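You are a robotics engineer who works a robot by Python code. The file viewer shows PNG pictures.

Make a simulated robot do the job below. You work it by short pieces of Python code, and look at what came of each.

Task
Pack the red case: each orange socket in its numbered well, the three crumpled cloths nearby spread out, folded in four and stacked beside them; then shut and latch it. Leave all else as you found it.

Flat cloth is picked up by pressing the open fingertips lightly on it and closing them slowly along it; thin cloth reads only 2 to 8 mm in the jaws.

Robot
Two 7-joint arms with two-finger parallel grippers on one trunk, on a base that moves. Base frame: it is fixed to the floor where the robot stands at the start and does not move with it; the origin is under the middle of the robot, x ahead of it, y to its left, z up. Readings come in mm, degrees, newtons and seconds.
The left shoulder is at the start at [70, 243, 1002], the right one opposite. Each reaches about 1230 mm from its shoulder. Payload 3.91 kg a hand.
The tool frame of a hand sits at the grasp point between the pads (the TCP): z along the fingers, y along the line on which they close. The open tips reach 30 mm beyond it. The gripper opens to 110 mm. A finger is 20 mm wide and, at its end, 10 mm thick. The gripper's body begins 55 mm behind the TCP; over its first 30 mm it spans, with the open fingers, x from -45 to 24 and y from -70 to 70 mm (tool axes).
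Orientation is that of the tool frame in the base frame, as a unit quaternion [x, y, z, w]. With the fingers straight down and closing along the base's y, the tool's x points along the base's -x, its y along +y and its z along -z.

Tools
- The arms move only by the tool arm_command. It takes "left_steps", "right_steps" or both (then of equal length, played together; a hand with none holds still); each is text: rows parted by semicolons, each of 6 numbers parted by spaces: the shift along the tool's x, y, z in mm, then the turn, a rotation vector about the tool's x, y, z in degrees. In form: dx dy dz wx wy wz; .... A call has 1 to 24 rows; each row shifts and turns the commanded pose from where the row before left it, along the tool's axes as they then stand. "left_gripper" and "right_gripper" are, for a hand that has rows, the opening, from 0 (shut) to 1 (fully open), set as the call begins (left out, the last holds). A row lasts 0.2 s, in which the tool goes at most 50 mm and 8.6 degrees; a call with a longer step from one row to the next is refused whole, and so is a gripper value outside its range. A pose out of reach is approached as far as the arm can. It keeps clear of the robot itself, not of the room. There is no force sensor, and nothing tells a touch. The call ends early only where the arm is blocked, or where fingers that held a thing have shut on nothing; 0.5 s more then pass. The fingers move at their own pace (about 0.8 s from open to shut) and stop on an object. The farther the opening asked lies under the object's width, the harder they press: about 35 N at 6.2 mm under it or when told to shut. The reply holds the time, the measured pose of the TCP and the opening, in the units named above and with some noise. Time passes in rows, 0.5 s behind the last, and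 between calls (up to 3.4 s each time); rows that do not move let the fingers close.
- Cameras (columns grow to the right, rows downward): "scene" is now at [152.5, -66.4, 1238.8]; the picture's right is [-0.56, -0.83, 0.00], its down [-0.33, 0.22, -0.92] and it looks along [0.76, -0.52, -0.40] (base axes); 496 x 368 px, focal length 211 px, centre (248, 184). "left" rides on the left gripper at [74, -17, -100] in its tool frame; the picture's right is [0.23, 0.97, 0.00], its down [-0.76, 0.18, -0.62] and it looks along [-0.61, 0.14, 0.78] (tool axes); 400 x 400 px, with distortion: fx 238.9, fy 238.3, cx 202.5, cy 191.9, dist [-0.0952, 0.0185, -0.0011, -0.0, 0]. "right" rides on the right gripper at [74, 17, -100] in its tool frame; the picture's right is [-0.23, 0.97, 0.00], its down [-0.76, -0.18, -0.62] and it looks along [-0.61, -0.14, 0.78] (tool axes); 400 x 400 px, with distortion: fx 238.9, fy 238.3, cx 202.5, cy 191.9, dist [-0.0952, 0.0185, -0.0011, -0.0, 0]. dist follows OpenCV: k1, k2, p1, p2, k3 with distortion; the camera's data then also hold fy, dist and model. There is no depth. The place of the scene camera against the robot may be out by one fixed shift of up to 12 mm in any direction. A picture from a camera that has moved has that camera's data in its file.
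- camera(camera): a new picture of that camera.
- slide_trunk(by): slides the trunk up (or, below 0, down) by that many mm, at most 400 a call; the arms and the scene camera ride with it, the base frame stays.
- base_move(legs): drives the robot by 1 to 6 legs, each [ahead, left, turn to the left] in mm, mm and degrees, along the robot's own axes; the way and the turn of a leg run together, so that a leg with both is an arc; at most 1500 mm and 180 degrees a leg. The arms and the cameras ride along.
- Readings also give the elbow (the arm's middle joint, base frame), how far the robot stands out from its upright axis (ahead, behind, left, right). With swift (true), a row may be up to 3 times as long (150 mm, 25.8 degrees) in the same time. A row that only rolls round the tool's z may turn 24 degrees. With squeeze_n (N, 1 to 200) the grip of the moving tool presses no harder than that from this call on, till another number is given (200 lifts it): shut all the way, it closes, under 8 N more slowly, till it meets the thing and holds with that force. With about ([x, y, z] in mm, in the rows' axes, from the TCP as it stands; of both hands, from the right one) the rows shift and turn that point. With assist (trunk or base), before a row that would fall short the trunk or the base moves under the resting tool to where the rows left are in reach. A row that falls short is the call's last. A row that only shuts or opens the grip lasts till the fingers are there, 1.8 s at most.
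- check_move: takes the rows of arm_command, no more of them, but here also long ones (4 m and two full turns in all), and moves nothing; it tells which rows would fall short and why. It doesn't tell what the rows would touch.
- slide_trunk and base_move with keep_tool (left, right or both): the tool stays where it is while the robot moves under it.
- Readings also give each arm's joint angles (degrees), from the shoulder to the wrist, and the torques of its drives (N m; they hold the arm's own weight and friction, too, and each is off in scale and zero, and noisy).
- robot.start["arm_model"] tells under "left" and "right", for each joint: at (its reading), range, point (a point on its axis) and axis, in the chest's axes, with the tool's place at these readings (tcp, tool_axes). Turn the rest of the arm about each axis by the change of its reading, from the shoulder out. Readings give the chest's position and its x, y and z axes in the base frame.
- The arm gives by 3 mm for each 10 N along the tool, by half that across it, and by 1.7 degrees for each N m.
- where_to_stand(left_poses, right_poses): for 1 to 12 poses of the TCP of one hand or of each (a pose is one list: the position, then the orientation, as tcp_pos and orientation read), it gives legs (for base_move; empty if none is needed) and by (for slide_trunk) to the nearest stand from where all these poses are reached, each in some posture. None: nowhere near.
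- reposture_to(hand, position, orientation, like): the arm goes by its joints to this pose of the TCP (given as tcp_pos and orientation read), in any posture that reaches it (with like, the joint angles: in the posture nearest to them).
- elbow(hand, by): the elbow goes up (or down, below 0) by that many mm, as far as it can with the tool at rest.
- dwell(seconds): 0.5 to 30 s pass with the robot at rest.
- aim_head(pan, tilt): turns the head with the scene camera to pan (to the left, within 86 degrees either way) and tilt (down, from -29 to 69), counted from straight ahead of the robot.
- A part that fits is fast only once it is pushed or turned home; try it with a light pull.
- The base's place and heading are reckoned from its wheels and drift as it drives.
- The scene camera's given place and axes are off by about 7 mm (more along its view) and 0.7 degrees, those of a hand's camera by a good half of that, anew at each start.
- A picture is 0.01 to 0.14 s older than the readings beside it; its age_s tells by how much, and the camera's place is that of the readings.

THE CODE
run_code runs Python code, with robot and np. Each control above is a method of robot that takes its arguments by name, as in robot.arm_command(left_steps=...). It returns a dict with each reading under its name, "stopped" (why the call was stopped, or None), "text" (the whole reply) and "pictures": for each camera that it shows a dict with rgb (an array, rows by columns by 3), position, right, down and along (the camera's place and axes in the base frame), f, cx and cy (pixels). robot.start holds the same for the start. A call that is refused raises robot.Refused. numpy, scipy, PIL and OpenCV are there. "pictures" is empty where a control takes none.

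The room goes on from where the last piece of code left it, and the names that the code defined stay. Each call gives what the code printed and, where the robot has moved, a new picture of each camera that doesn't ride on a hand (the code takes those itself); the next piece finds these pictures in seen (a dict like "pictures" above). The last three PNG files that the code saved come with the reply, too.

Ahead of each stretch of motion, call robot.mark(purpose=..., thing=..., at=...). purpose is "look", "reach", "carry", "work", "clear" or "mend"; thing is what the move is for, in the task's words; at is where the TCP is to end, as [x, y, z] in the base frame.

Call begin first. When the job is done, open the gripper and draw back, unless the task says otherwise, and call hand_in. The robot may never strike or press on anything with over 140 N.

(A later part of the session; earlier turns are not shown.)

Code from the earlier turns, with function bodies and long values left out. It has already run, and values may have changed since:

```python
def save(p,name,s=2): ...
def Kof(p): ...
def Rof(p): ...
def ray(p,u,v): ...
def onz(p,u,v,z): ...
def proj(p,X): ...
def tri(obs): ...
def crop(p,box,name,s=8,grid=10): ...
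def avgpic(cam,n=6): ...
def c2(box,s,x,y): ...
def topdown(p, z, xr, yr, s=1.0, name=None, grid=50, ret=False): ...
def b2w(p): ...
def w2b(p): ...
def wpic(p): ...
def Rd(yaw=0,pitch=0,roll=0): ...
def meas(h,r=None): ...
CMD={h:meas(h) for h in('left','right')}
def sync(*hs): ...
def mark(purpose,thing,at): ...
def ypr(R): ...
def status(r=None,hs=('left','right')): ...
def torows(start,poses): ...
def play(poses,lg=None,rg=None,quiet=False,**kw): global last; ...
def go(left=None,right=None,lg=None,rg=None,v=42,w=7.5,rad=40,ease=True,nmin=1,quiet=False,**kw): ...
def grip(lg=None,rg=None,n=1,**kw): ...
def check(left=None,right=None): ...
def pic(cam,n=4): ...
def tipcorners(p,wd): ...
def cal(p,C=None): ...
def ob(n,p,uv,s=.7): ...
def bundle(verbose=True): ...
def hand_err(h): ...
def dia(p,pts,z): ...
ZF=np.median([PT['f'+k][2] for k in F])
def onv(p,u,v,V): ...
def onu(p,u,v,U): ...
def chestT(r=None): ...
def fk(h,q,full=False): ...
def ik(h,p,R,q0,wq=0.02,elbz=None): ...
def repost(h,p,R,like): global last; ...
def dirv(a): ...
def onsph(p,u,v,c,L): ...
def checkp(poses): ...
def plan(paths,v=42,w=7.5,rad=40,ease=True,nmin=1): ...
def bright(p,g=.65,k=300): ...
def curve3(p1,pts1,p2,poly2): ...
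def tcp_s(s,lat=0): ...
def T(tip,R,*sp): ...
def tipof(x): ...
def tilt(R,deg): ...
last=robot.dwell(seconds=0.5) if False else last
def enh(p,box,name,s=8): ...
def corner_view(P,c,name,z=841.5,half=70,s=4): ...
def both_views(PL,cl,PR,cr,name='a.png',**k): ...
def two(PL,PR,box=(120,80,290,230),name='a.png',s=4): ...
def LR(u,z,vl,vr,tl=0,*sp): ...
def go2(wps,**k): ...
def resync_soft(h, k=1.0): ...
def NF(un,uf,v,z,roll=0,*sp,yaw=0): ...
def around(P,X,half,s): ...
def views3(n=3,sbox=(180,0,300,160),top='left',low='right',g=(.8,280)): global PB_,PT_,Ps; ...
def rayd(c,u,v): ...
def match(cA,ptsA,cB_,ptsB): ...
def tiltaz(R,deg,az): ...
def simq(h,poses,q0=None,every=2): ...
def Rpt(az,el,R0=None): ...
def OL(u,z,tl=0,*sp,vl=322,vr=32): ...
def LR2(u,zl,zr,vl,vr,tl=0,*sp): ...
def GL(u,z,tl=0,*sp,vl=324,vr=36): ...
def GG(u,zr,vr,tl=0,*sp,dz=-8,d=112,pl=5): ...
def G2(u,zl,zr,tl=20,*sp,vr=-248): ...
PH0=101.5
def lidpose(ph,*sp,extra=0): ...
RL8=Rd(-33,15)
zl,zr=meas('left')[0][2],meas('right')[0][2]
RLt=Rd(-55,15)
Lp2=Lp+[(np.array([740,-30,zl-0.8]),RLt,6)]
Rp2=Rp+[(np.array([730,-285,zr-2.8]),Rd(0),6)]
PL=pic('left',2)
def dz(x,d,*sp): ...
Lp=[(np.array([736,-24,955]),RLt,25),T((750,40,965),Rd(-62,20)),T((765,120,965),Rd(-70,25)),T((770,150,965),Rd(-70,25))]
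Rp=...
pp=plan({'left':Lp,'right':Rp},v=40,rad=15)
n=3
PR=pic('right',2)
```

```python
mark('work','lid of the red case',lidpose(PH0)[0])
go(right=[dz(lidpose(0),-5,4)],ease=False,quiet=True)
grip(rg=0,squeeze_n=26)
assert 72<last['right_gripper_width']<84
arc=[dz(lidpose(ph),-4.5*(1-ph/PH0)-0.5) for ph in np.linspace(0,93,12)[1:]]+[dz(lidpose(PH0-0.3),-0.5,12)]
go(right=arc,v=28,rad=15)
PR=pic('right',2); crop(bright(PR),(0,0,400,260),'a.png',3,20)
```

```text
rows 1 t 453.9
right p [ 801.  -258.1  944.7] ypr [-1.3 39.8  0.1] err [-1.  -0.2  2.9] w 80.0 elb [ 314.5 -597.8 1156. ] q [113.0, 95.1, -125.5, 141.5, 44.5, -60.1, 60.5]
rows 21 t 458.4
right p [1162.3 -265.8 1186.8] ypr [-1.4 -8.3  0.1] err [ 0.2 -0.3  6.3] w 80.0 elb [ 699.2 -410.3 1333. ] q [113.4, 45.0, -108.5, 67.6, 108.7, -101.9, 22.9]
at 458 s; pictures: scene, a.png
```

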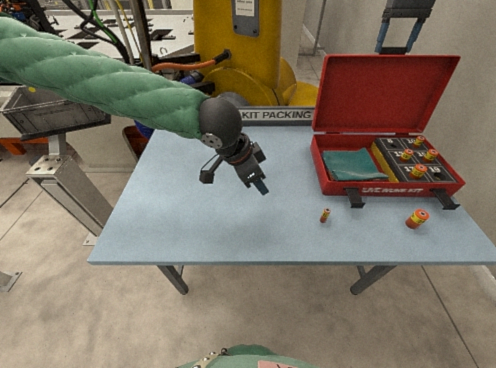

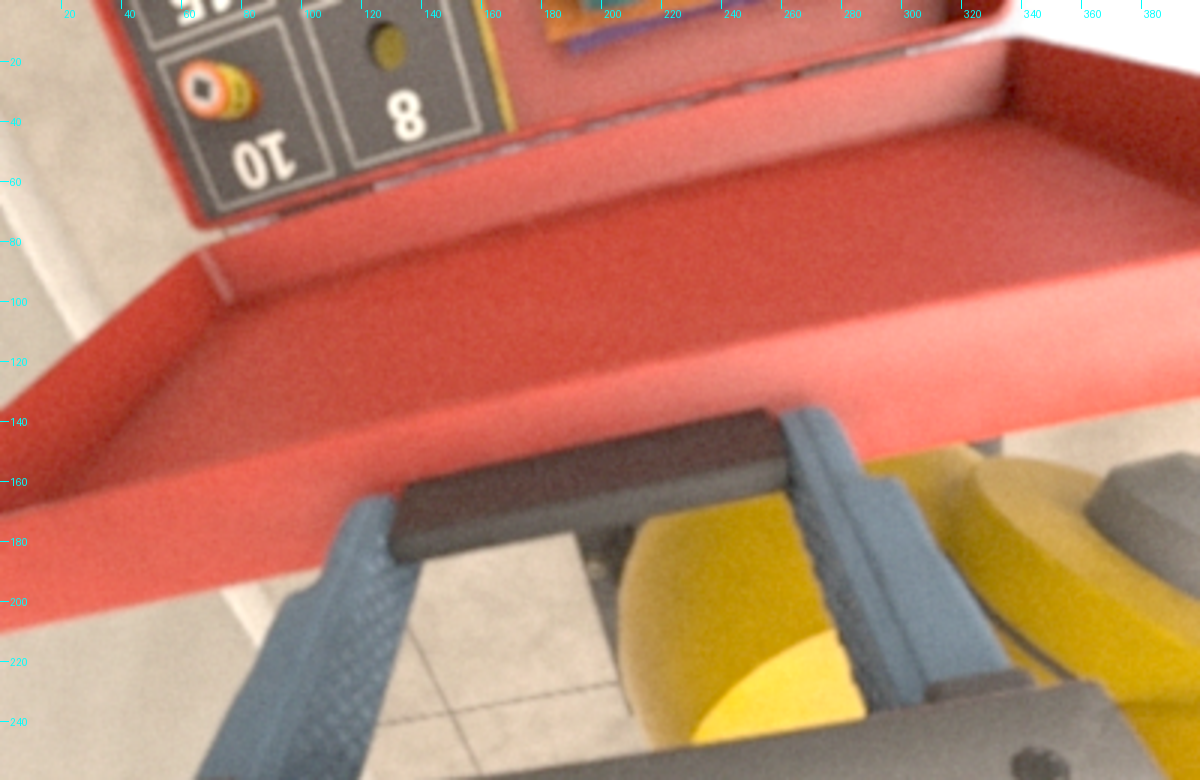

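```python
mark('clear','lid of the red case',lidpose(PH0,extra=36)[0])
go(right=[lidpose(PH0,extra=5)],rg=102,squeeze_n=200,ease=False,nmin=2,quiet=True)
Rp=[lidpose(PH0,22,extra=36),T((1060,-272,1195),Rd(0)),T((800,-283,1040),Rd(0)),T((730,-285,935),Rd(0)),T((730,-285,874.5),Rd(0),18)]
pp=plan({'right':Rp},v=46,rad=25); print(len(pp['right'])); checkp(pp)
n=4
play({'right':pp['right'][:n]},quiet=True)
PRa=pic('right',1)
mark('reach','socket 19',Rp[-1][0])
play({'right':pp['right'][n:]},rg=56)
PR=pic('right',2); crop(bright(PR),(100,60,300,230),'a.png',4); crop(bright(PRa),(0,0,400,260),'b.png',3,20)
```

```text
18
every row is in reach
rows 14 t 465.2
right p [ 728.9 -284.5  907.4] ypr [-0.2 -0.4 -0.1] err [-1.1  0.5  2.9] w 56.1 elb [ 340.7 -598.  1169. ] q [107.5, 92.1, -118.1, 134.8, 81.8, -83.1, 44.1]
at 465 s; pictures: scene, a.png, b.png
```

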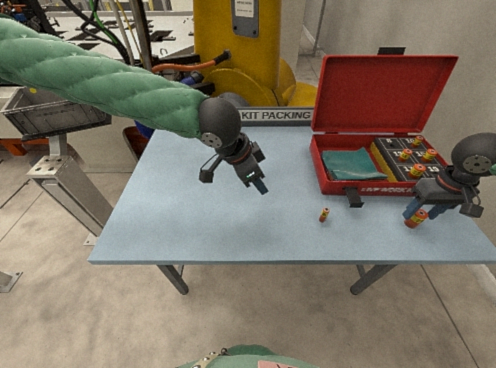

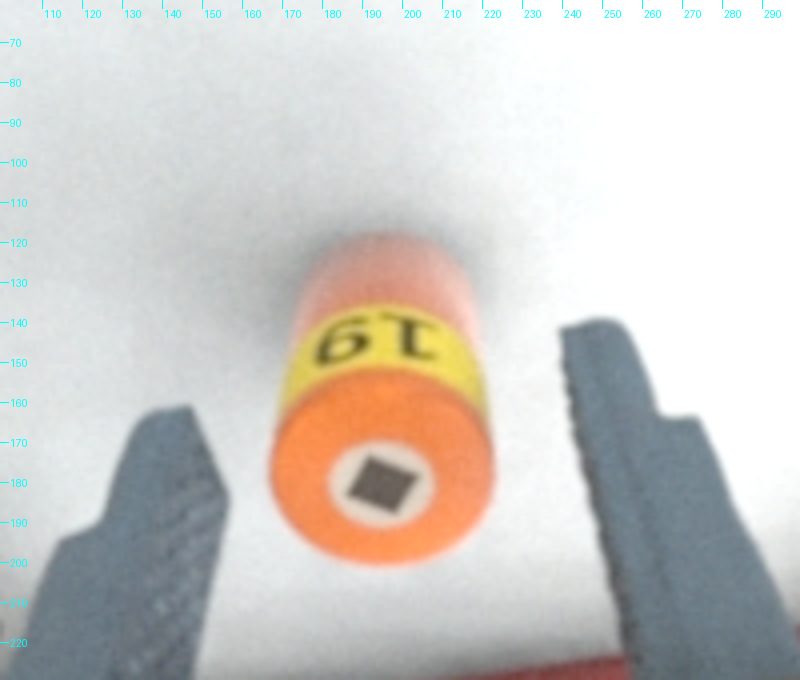

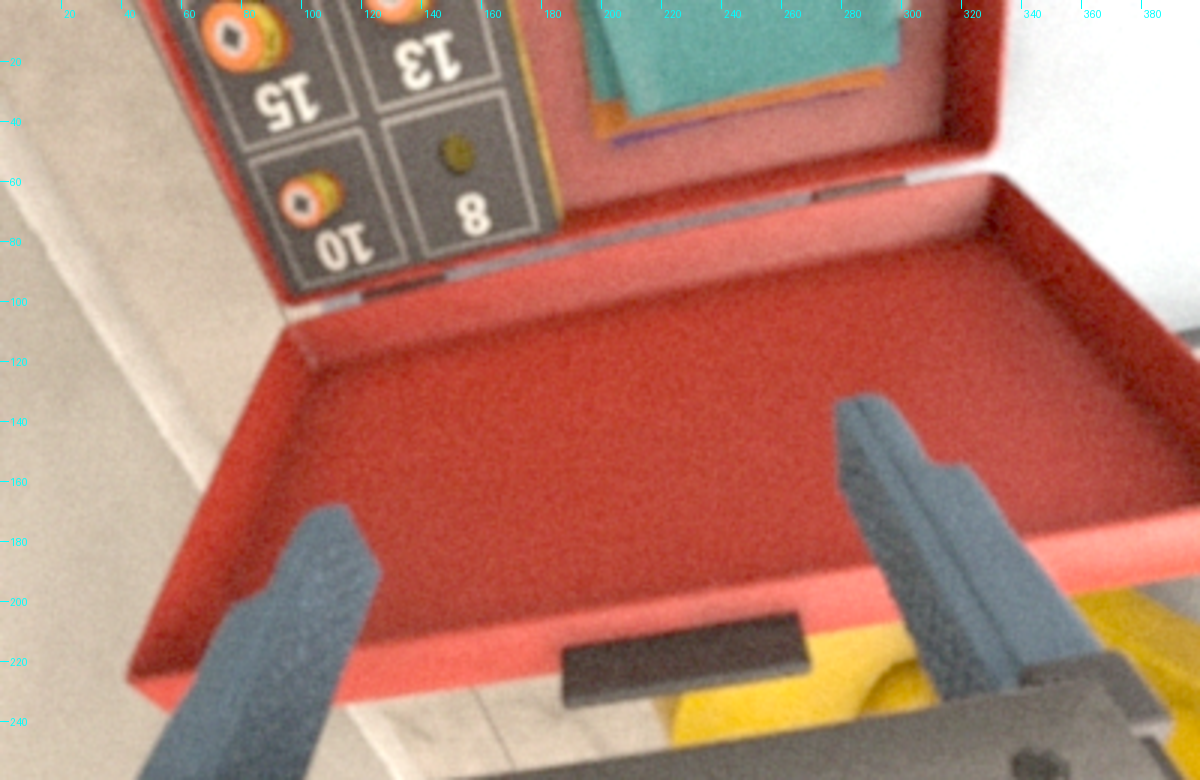

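```python
w8=onz(cal(PRa),152,50.5,ZF); print('ZF',ZF,'w8',w8)
a=np.radians(-1.2); Rz=np.array([[np.cos(a),-np.sin(a)],[np.sin(a),np.cos(a)]])
w19=w8[:2]+Rz@np.array([-152.4,-77.6]); print('w19',w19)
t,R=PR['tool']; print('offset before',onz(cal(PR),195,180.3,893.8)-t)
grip(rg=0,squeeze_n=25)
zg=meas('right')[0][2]; p0=CMD['right'][0]
tg=np.array([w19[0]+1,w19[1],972.])
mark('carry','socket 19',tg)
go(right=[(p0+[3,-8,105],Rd(0)),(tg+[-25,10,42],Rd(0)),(tg,Rd(0),25)],rad=45)
Pr8=pic('right',4); crop(bright(Pr8),(60,20,340,240),'a.png',4)
topdown(cal(bright(Pr8)),ZF,(820,940),(-470,-300),6,'b.png',grid=10)
```

```text
ZF 893.1281737951557 w8 [1023.4 -340.7  893.1]
w19 [ 869.4 -415.1]
offset before [  0.5   0.3 -13.6]
rows 1 t 466.4
right p [ 728.6 -285.   907.3] ypr [-0.2 -0.2  0.1] err [-1.4 -0.   2.8] w 32.2 elb [ 338.7 -597.7 1169. ] q [107.3, 92.2, -118.0, 134.8, 81.8, -82.8, 43.9]
rows 9 t 468.6
right p [ 868.2 -416.3  974.6] ypr [-0.2 -0.2  0.1] err [-2.1 -1.2  2.6] w 31.9 elb [ 393.6 -593.4 1196. ] q [114.6, 86.0, -117.0, 111.3, 90.5, -86.9, 25.6]
at 469 s; pictures: scene, a.png, b.png
```

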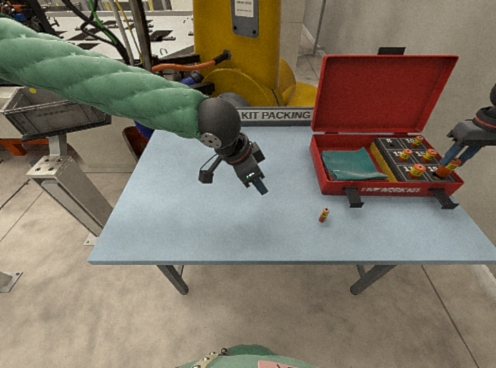

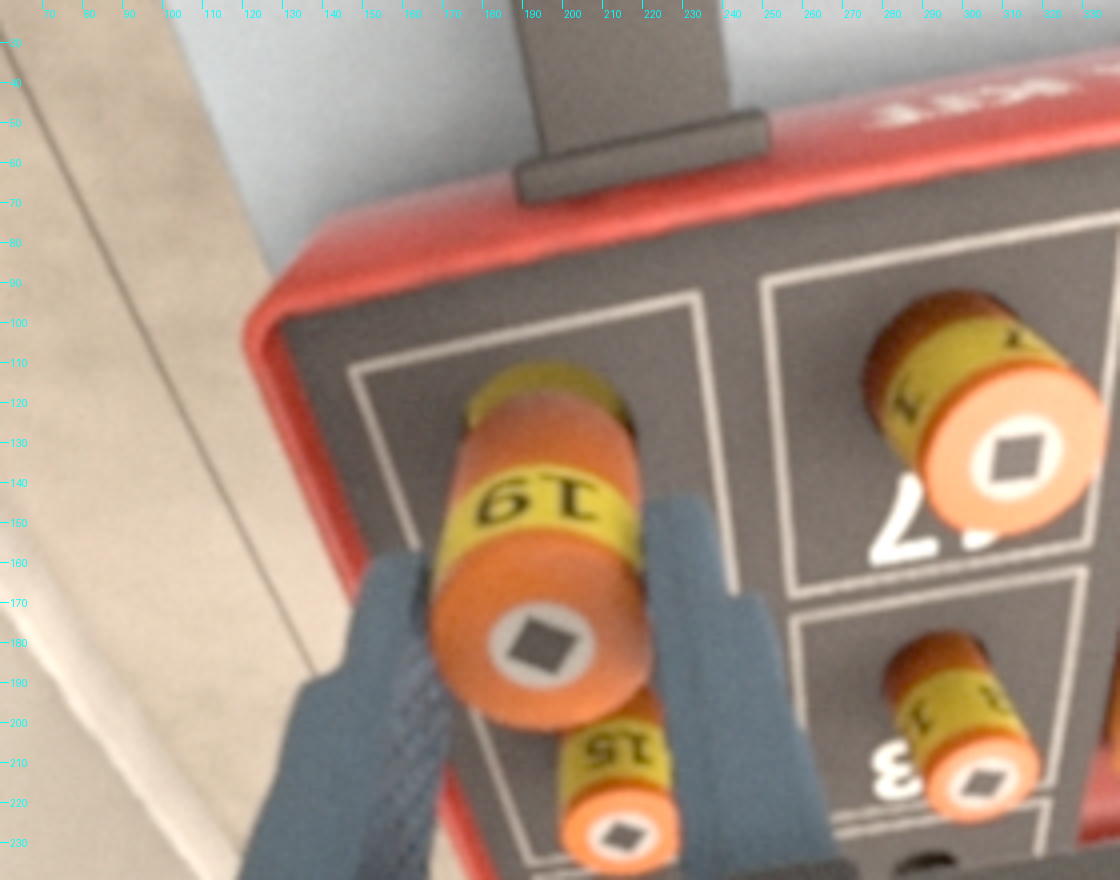

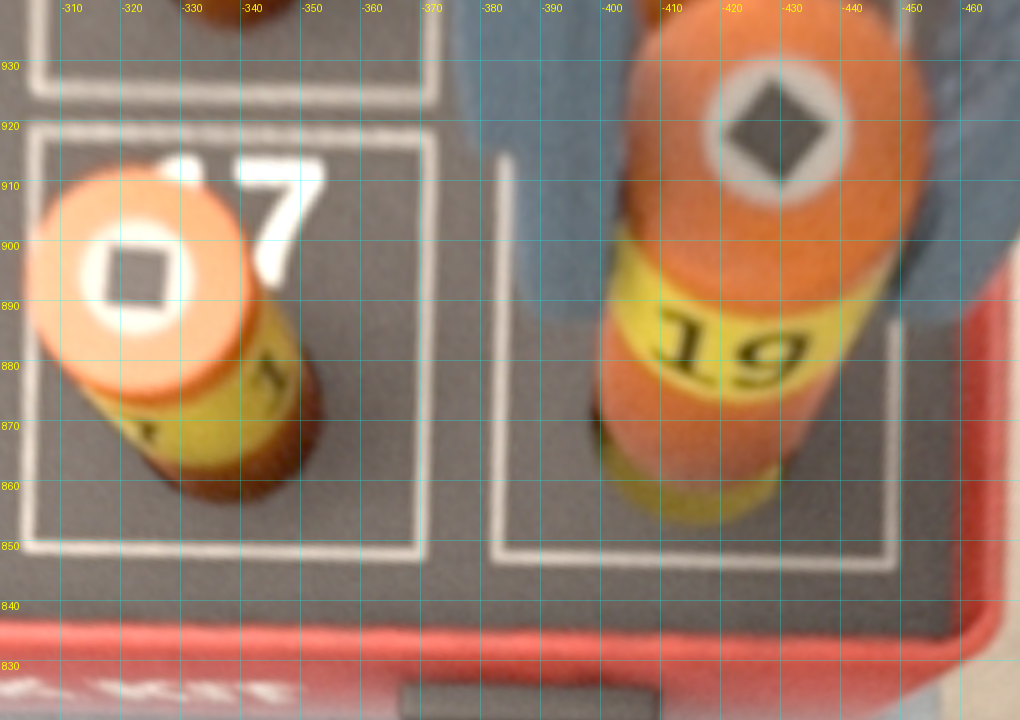

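```python
t,R=Pr8['tool']; cc=cal(Pr8)
top=onz(cc,195.2,180.6,t[2]-13.6); botn=onz(cc,195.5,117.2,t[2]-67.4)
print(t,top,botn)
e=np.array([870.5,-416.1])-np.array([(top[0]+botn[0]+16.3)/2,top[1]]); print(e)
tg=CMD['right'][0]+np.r_[e,0]; tg[2]=939.
mark('carry','socket 19',tg)
go(right=[(tg+[0,0,25],Rd(0),8),(tg,Rd(0),7)],rad=3)
P=pic('right',2); crop(bright(P),(120,80,280,240),'a.png',5)
```

```text
[ 868.2 -416.3  974.6] [ 869.  -415.9  961. ] [ 853.2 -412.5  907.2]
[ 1.3 -0.2]
rows 6 t 470.0
right p [ 870.2 -415.7  943.2] ypr [-0.2 -0.2  0.1] err [-1.4 -0.3  4.2] w 31.9 elb [ 397.8 -591.9 1194. ] q [111.8, 85.6, -117.7, 110.9, 89.2, -83.7, 25.7]
at 470 s; pictures: scene, a.png
```

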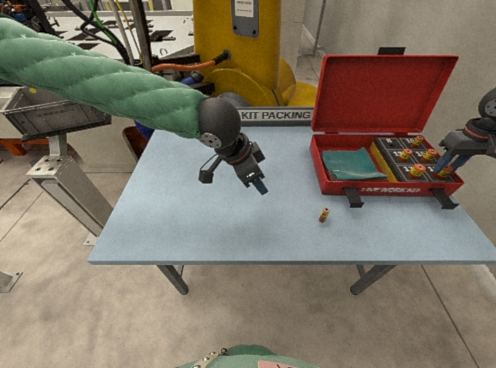

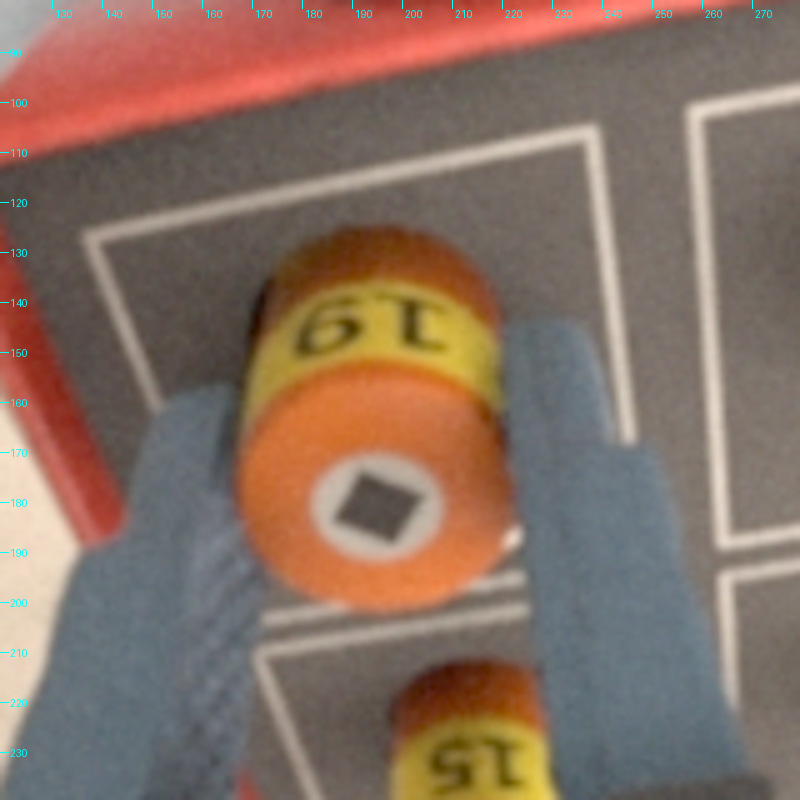

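```python
print('17 top',onu(cc,313,133.5,872.5),onv(cc,313,133.5,-337.6),'15 top',onu(cc,215,228,946.7),'13 top',onu(cc,305,215,948.5))
mark('work','socket 19',tg+[0,0,-3])
go(right=[(tg+[0,0,-3],Rd(0),4)],ease=False)
P=pic('right',2); crop(bright(P),(120,80,280,240),'a.png',5); print(onv(cal(P),195,180.5,-415.5),onu(cal(P),195,180.5,870.6))
```

```text
17 top [ 872.5 -337.6  928.8] [ 872.5 -337.6  928.7] 15 top [ 946.7 -418.   928.5] 13 top [ 948.5 -340.2  929.4]
rows 1 t 470.4
right p [ 869.9 -415.5  943.2] ypr [-0.2 -0.   0. ] err [-1.7 -0.2  7.2] w 31.9 elb [ 397.8 -591.9 1194. ] q [111.7, 85.6, -117.6, 111.0, 89.0, -83.5, 25.7]
[ 871.8 -415.5  928.1] [ 870.6 -415.2  929.7]
at 470 s; pictures: scene, a.png
```

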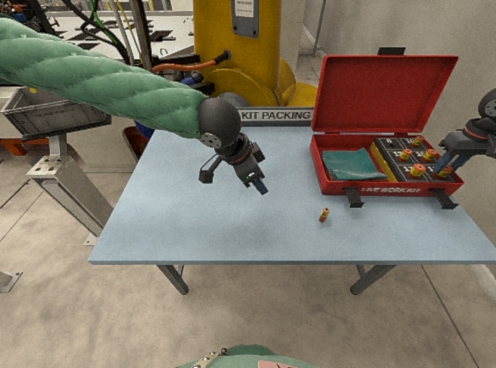

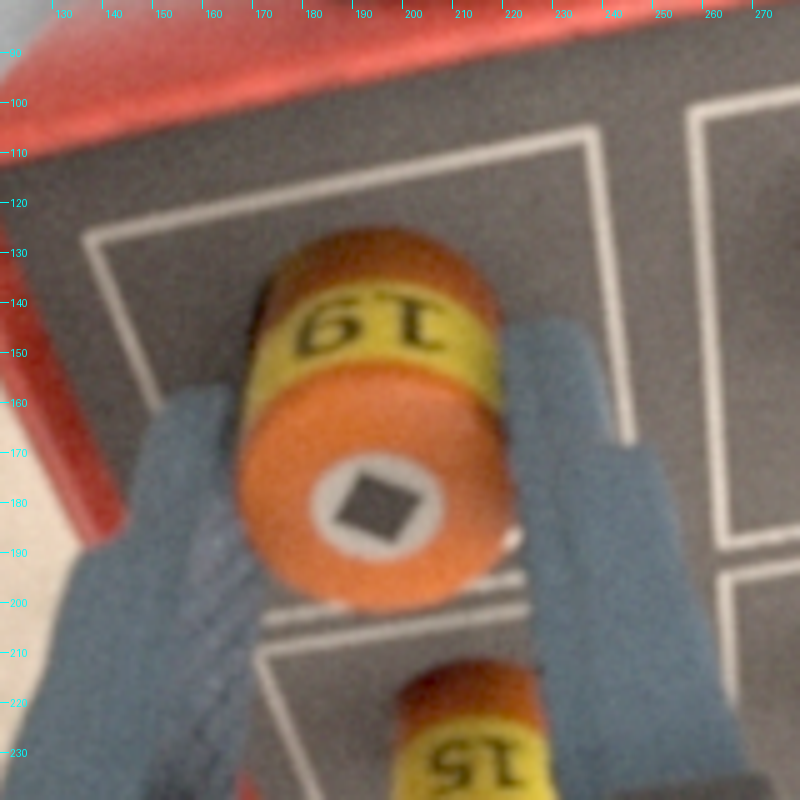

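```python
p0=CMD['right'][0]
mark('clear','socket 19',p0+[0,0,70])
go(right=[(p0+[0,0,4],Rd(0))],rg=52,squeeze_n=200,ease=False,nmin=2,quiet=True)
Rp=[(p0+[0,0,75],Rd(0)),(np.array([775,-110,1010]),Rd(0)),(np.array([743.5,-35,955]),Rd(0),30)]
pp=plan({'right':Rp},v=46,rad=35); print(len(pp['right'])); checkp(pp)
mark('reach','socket 8',[743.5,-35,906])
play(pp)
PR=pic('right',3); crop(bright(PR),(100,40,300,210),'a.png',5)
```

```text
13
every row is in reach
rows 13 t 474.5
right p [742.4 -35.6 958.1] ypr [-0.2 -0.   0. ] err [-1.1 -0.6  3.1] w 52.1 elb [ 609. -505. 1268.] q [109.8, 59.9, -116.3, 141.3, 88.7, -76.8, 80.0]
at 474 s; pictures: scene, a.png
```

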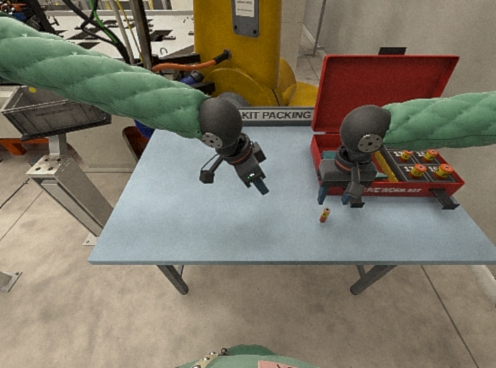

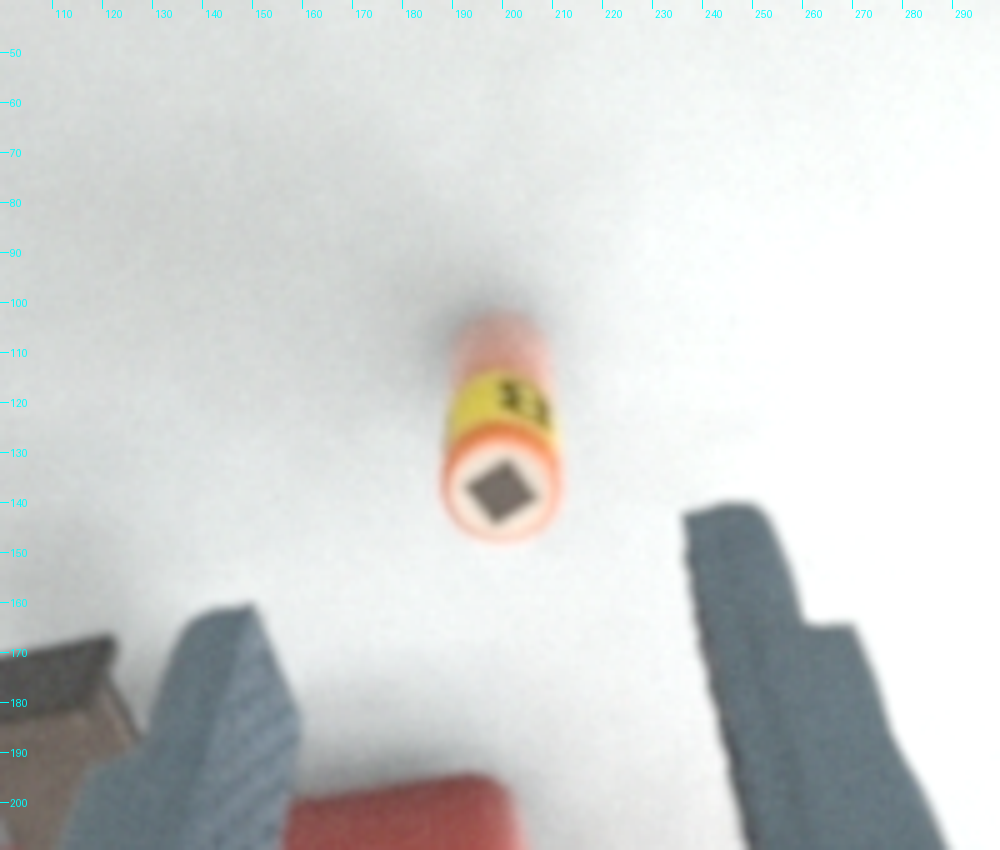

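```python
s=onz(cal(PR),199.8,137.8,893.8); print(s)
tg=np.array([s[0]+1.1,s[1]+.5,904.])
go(right=[(tg,Rd(0),18)],rg=40)
Pr7=pic('right',2); crop(bright(Pr7),(120,80,280,240),'b.png',5)
grip(rg=0,squeeze_n=25)
assert 14<last['right_gripper_width']<20
p0=CMD['right'][0]
w8=np.array([870.5,-416.1])+Rz@np.array([152.4,77.6]); print(w8)
tg=np.array([w8[0]+1.2,w8[1]+1.2,970.])
mark('carry','socket 8',tg)
go(right=[(p0+[3,-5,105],Rd(0)),(np.array([900,-190,1020]),Rd(0)),(tg+[-8,15,45],Rd(0)),(tg,Rd(0),25)],rad=45)
Pr8=pic('right',4); crop(bright(Pr8),(60,20,340,240),'a.png',4)
topdown(cal(bright(Pr8)),ZF,(985,1085),(-400,-285),8,'c.png',grid=10)
```

```text
[742.4 -32.4 893.8]
rows 4 t 476.3
right p [743.  -32.  906.4] ypr [-0.2 -0.1  0. ] err [-0.4 -0.1  2.4] w 40.0 elb [ 626. -498. 1246.] q [105.2, 58.5, -119.0, 140.3, 82.2, -73.7, 81.7]
rows 1 t 477.7
right p [743.2 -31.5 906.8] ypr [-0.1 -0.2 -0.3] err [-0.3  0.4  2.8] w 16.7 elb [ 628.2 -496.3 1246. ] q [105.2, 58.2, -119.0, 140.2, 82.5, -74.0, 81.7]
[1024.5 -341.7]
rows 15 t 481.7
right p [1024.  -341.8  972.1] ypr [-0.2 -0.2  0. ] err [-1.7 -1.3  2.1] w 16.7 elb [ 560.8 -536.3 1248. ] q [109.3, 66.4, -116.4, 96.0, 96.4, -80.5, 28.1]
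at 482 s; pictures: scene, b.png, a.png, c.png
```

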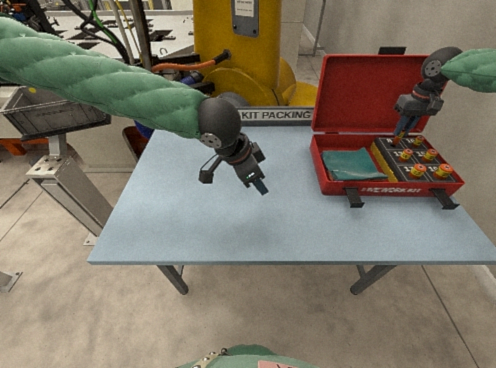

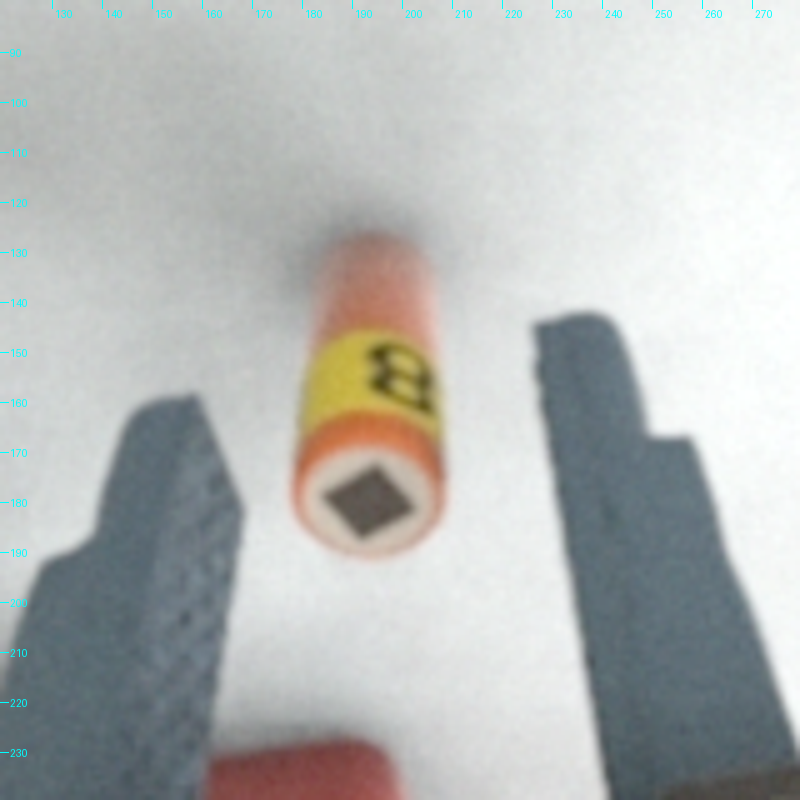

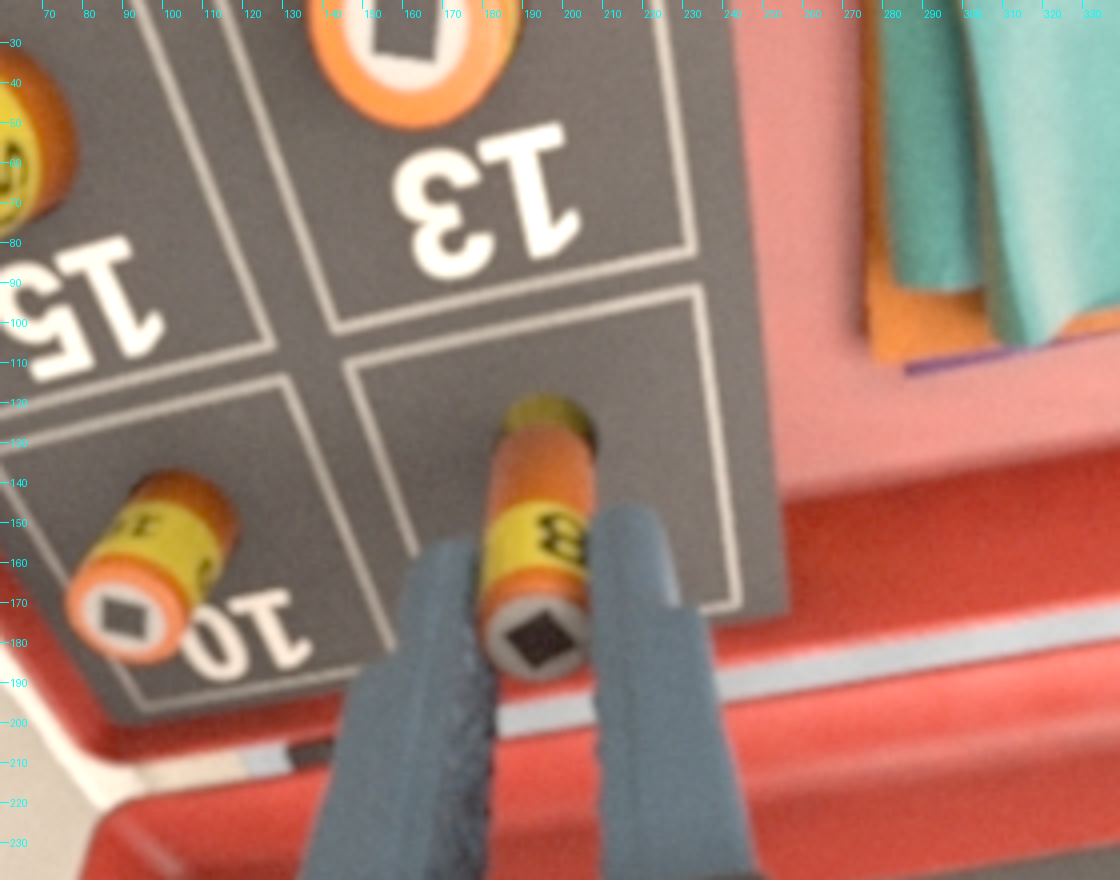

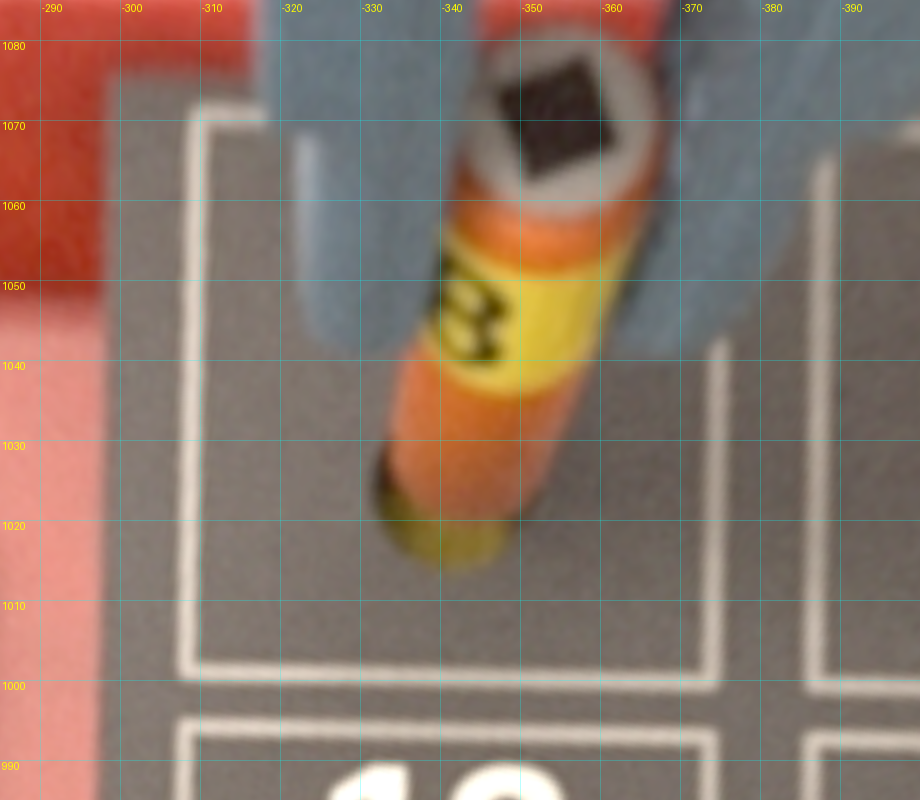

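```python
t,R=Pr8['tool']; cc=cal(Pr8)
top=onz(cc,194.3,178.7,t[2]-13.0); botn=onz(cc,194.5,125,t[2]-66.8)
print(t,top,botn)
e=np.array([1023.7,-341.6])-np.array([(top[0]+botn[0]+8.9)/2,top[1]]); print(e)
assert np.abs(e).max()<2.5
tg=CMD['right'][0]+np.r_[e,0]; tg[2]=937.5
go(right=[(tg+[0,0,24],Rd(0),8),(tg,Rd(0),7)],rad=3)
P=pic('right',2); crop(bright(P),(120,80,280,240),'a.png',5); print(onu(cal(P),194.3,178.7,1023.7))
```

```text
[1024.  -341.8  972.1] [1023.  -341.5  959.1] [1014.2 -340.2  905.3]
[ 0.6 -0.1]
rows 6 t 483.1
right p [1024.9 -341.8  942.7] ypr [-0.2 -0.2 -0.1] err [-1.4 -1.1  5.2] w 16.7 elb [ 566. -535. 1238.] q [106.7, 66.1, -116.4, 95.6, 95.4, -78.3, 28.1]
[1023.7 -341.4  929.8]
at 483 s; pictures: scene, a.png
```

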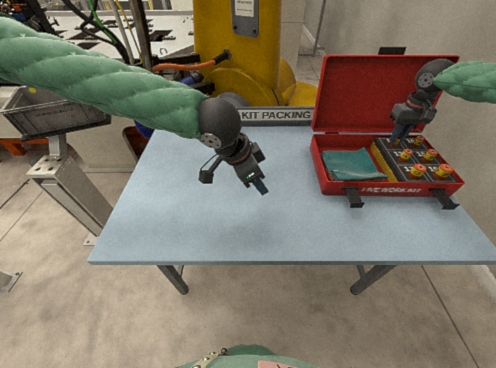

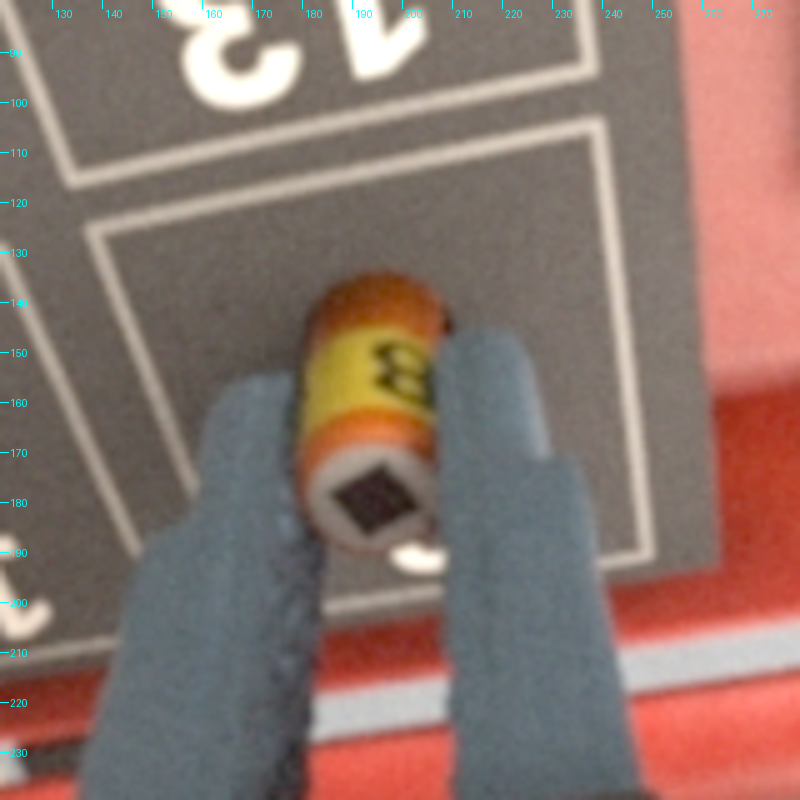

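```python
p0=CMD['right'][0]
mark('clear','socket 8',p0+[0,0,70])
go(right=[(p0+[0,0,3],Rd(0))],rg=40,squeeze_n=200,ease=False,nmin=2,quiet=True)
def du(x,d,*sp): return (x[0]+np.array([d,0,0]),x[1],*sp)
Rp=[(p0+[0,0,70],Rd(0)),T((1045,-295,1140),Rd(0)),T((1105,-268,1200),tilt(Rd(-1),-2)),du(lidpose(PH0,extra=36),-1,30),du(lidpose(PH0,extra=0.3),-1,10)]
pp=plan({'right':Rp},v=44,rad=25); print(len(pp['right'])); checkp(pp)
n=5
play({'right':pp['right'][:n]},quiet=True)
P=pic('scene',3); crop(bright(P),(300,110,480,215),'b.png',7); PRa=pic('right',2); crop(bright(PRa),(0,0,400,260),'c.png',3,20)
mark('reach','tab of the lid',Rp[-1][0])
play({'right':pp['right'][n:]},rg=104)
PR=pic('right',2); crop(bright(PR),(40,60,360,260),'a.png',4)
```

```text
14
every row is in reach
rows 9 t 487.7
right p [1161.4 -266.4 1182.5] ypr [-1.3 -7.9 -0.1] err [-1.1 -0.9  1.6] w 103.5 elb [ 697.1 -410.9 1337.9] q [114.4, 45.0, -110.5, 68.3, 109.4, -100.6, 22.7]
at 488 s; pictures: scene, b.png, c.png, a.png
```

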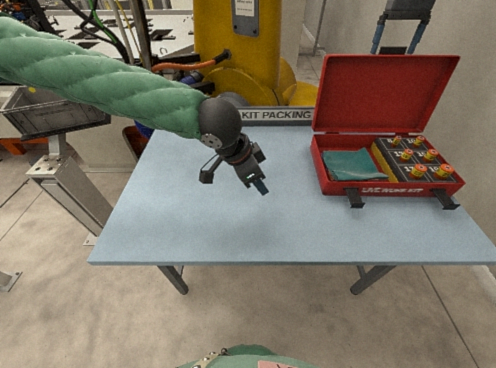

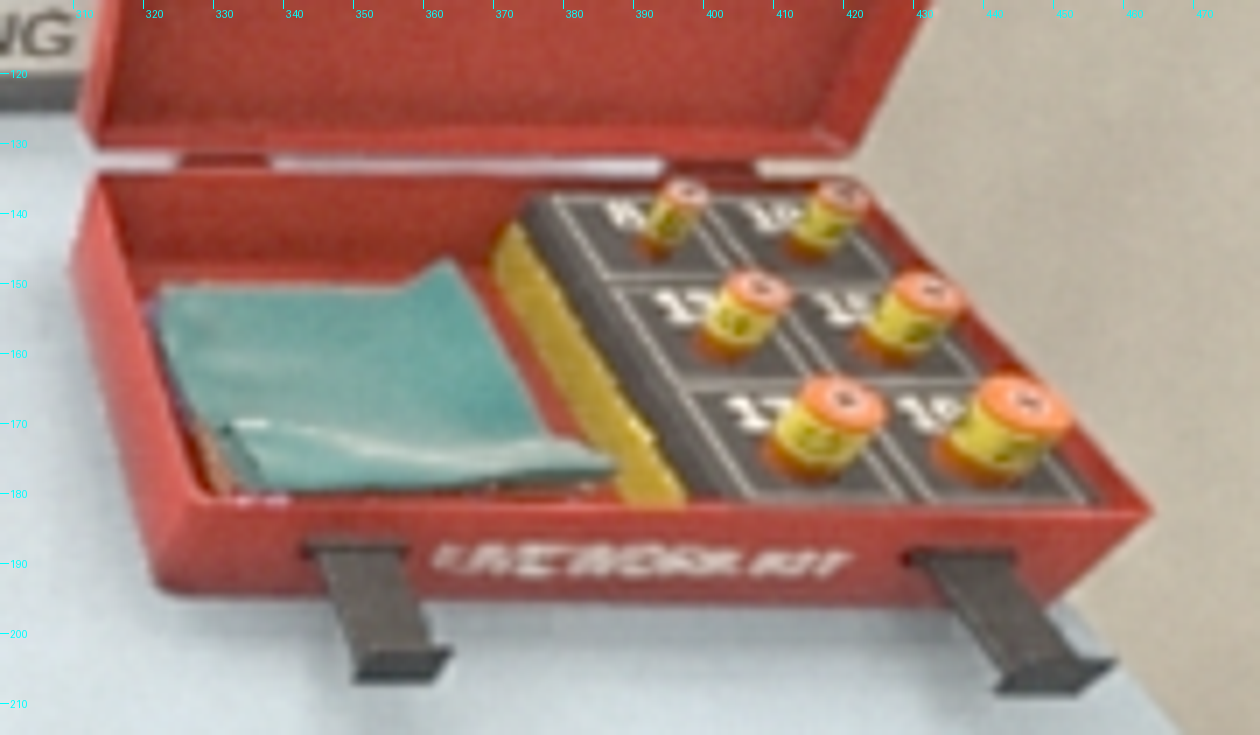

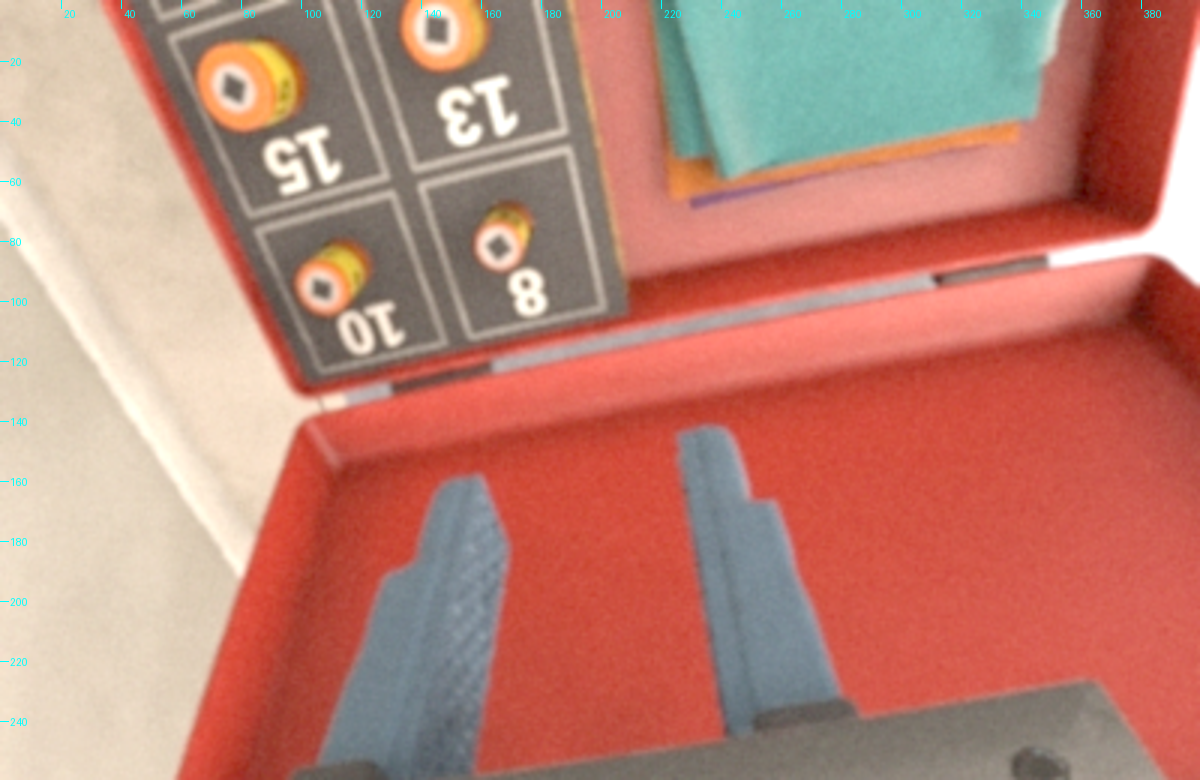

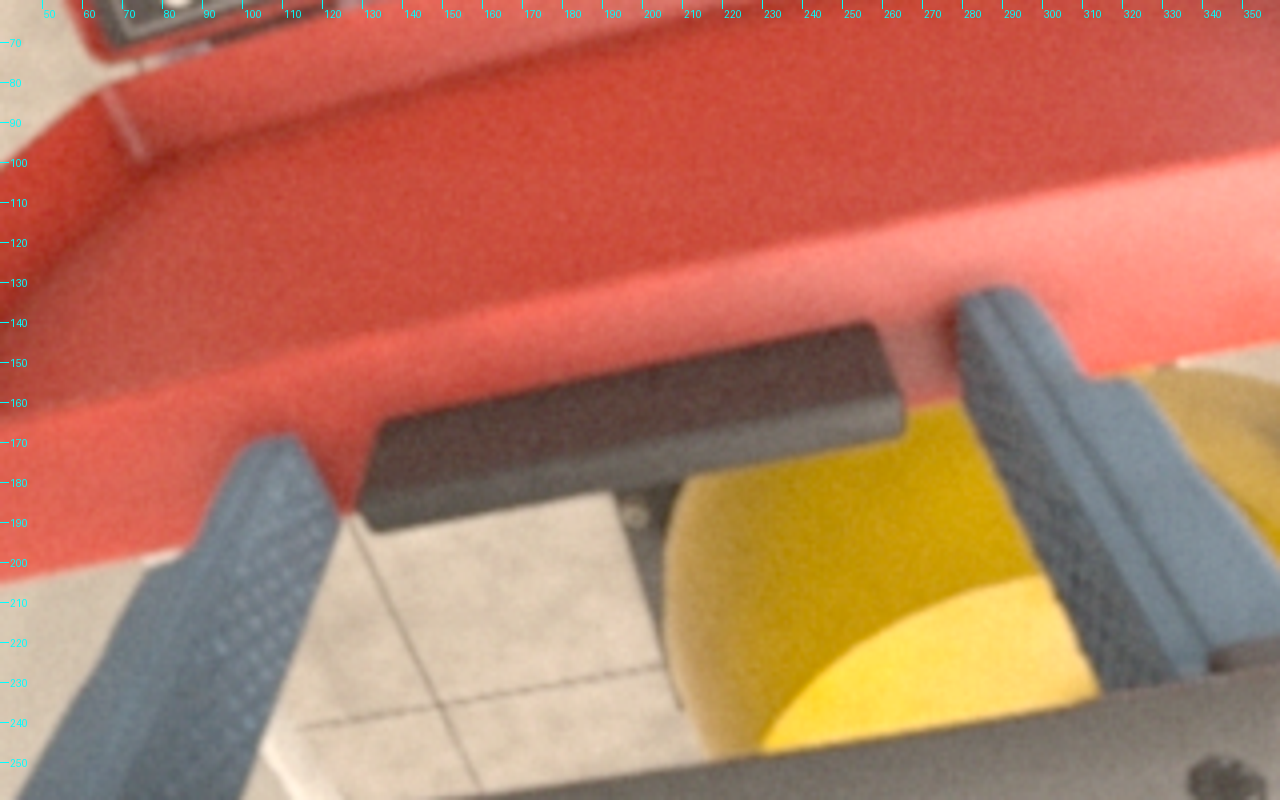

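```python
mark('work','lid of the red case',lidpose(0)[0])
grip(rg=0,squeeze_n=24)
assert 72<last['right_gripper_width']<84
arc=[du(lidpose(ph),-.6) for ph in np.linspace(PH0,14,12)[1:]]+[du(lidpose(7),-.4,20),du(lidpose(3),-.3,12),du(lidpose(-0.6),0,7)]
go(right=arc,v=28,rad=15)
PR=pic('right',3); crop(bright(PR),(0,0,400,260),'a.png',3,20)
P=pic('scene',3); crop(bright(P),(300,100,490,220),'c.png',6)
```

```text
rows 1 t 489.3
right p [1161.8 -266.7 1182.8] ypr [-1.1 -8.2  0.1] err [-0.7 -1.1  1.9] w 80.0 elb [ 698.2 -410.1 1338. ] q [114.2, 44.9, -110.4, 67.9, 109.6, -100.9, 22.5]
rows 22 t 494.2
right p [ 800.6 -258.   946.2] ypr [-1.1 40.3 -0.1] err [-1.1 -0.   2.2] w 80.0 elb [ 313.5 -597.7 1157. ] q [109.0, 95.1, -121.2, 141.9, 44.2, -59.8, 61.0]
at 494 s; pictures: scene, a.png, c.png
```

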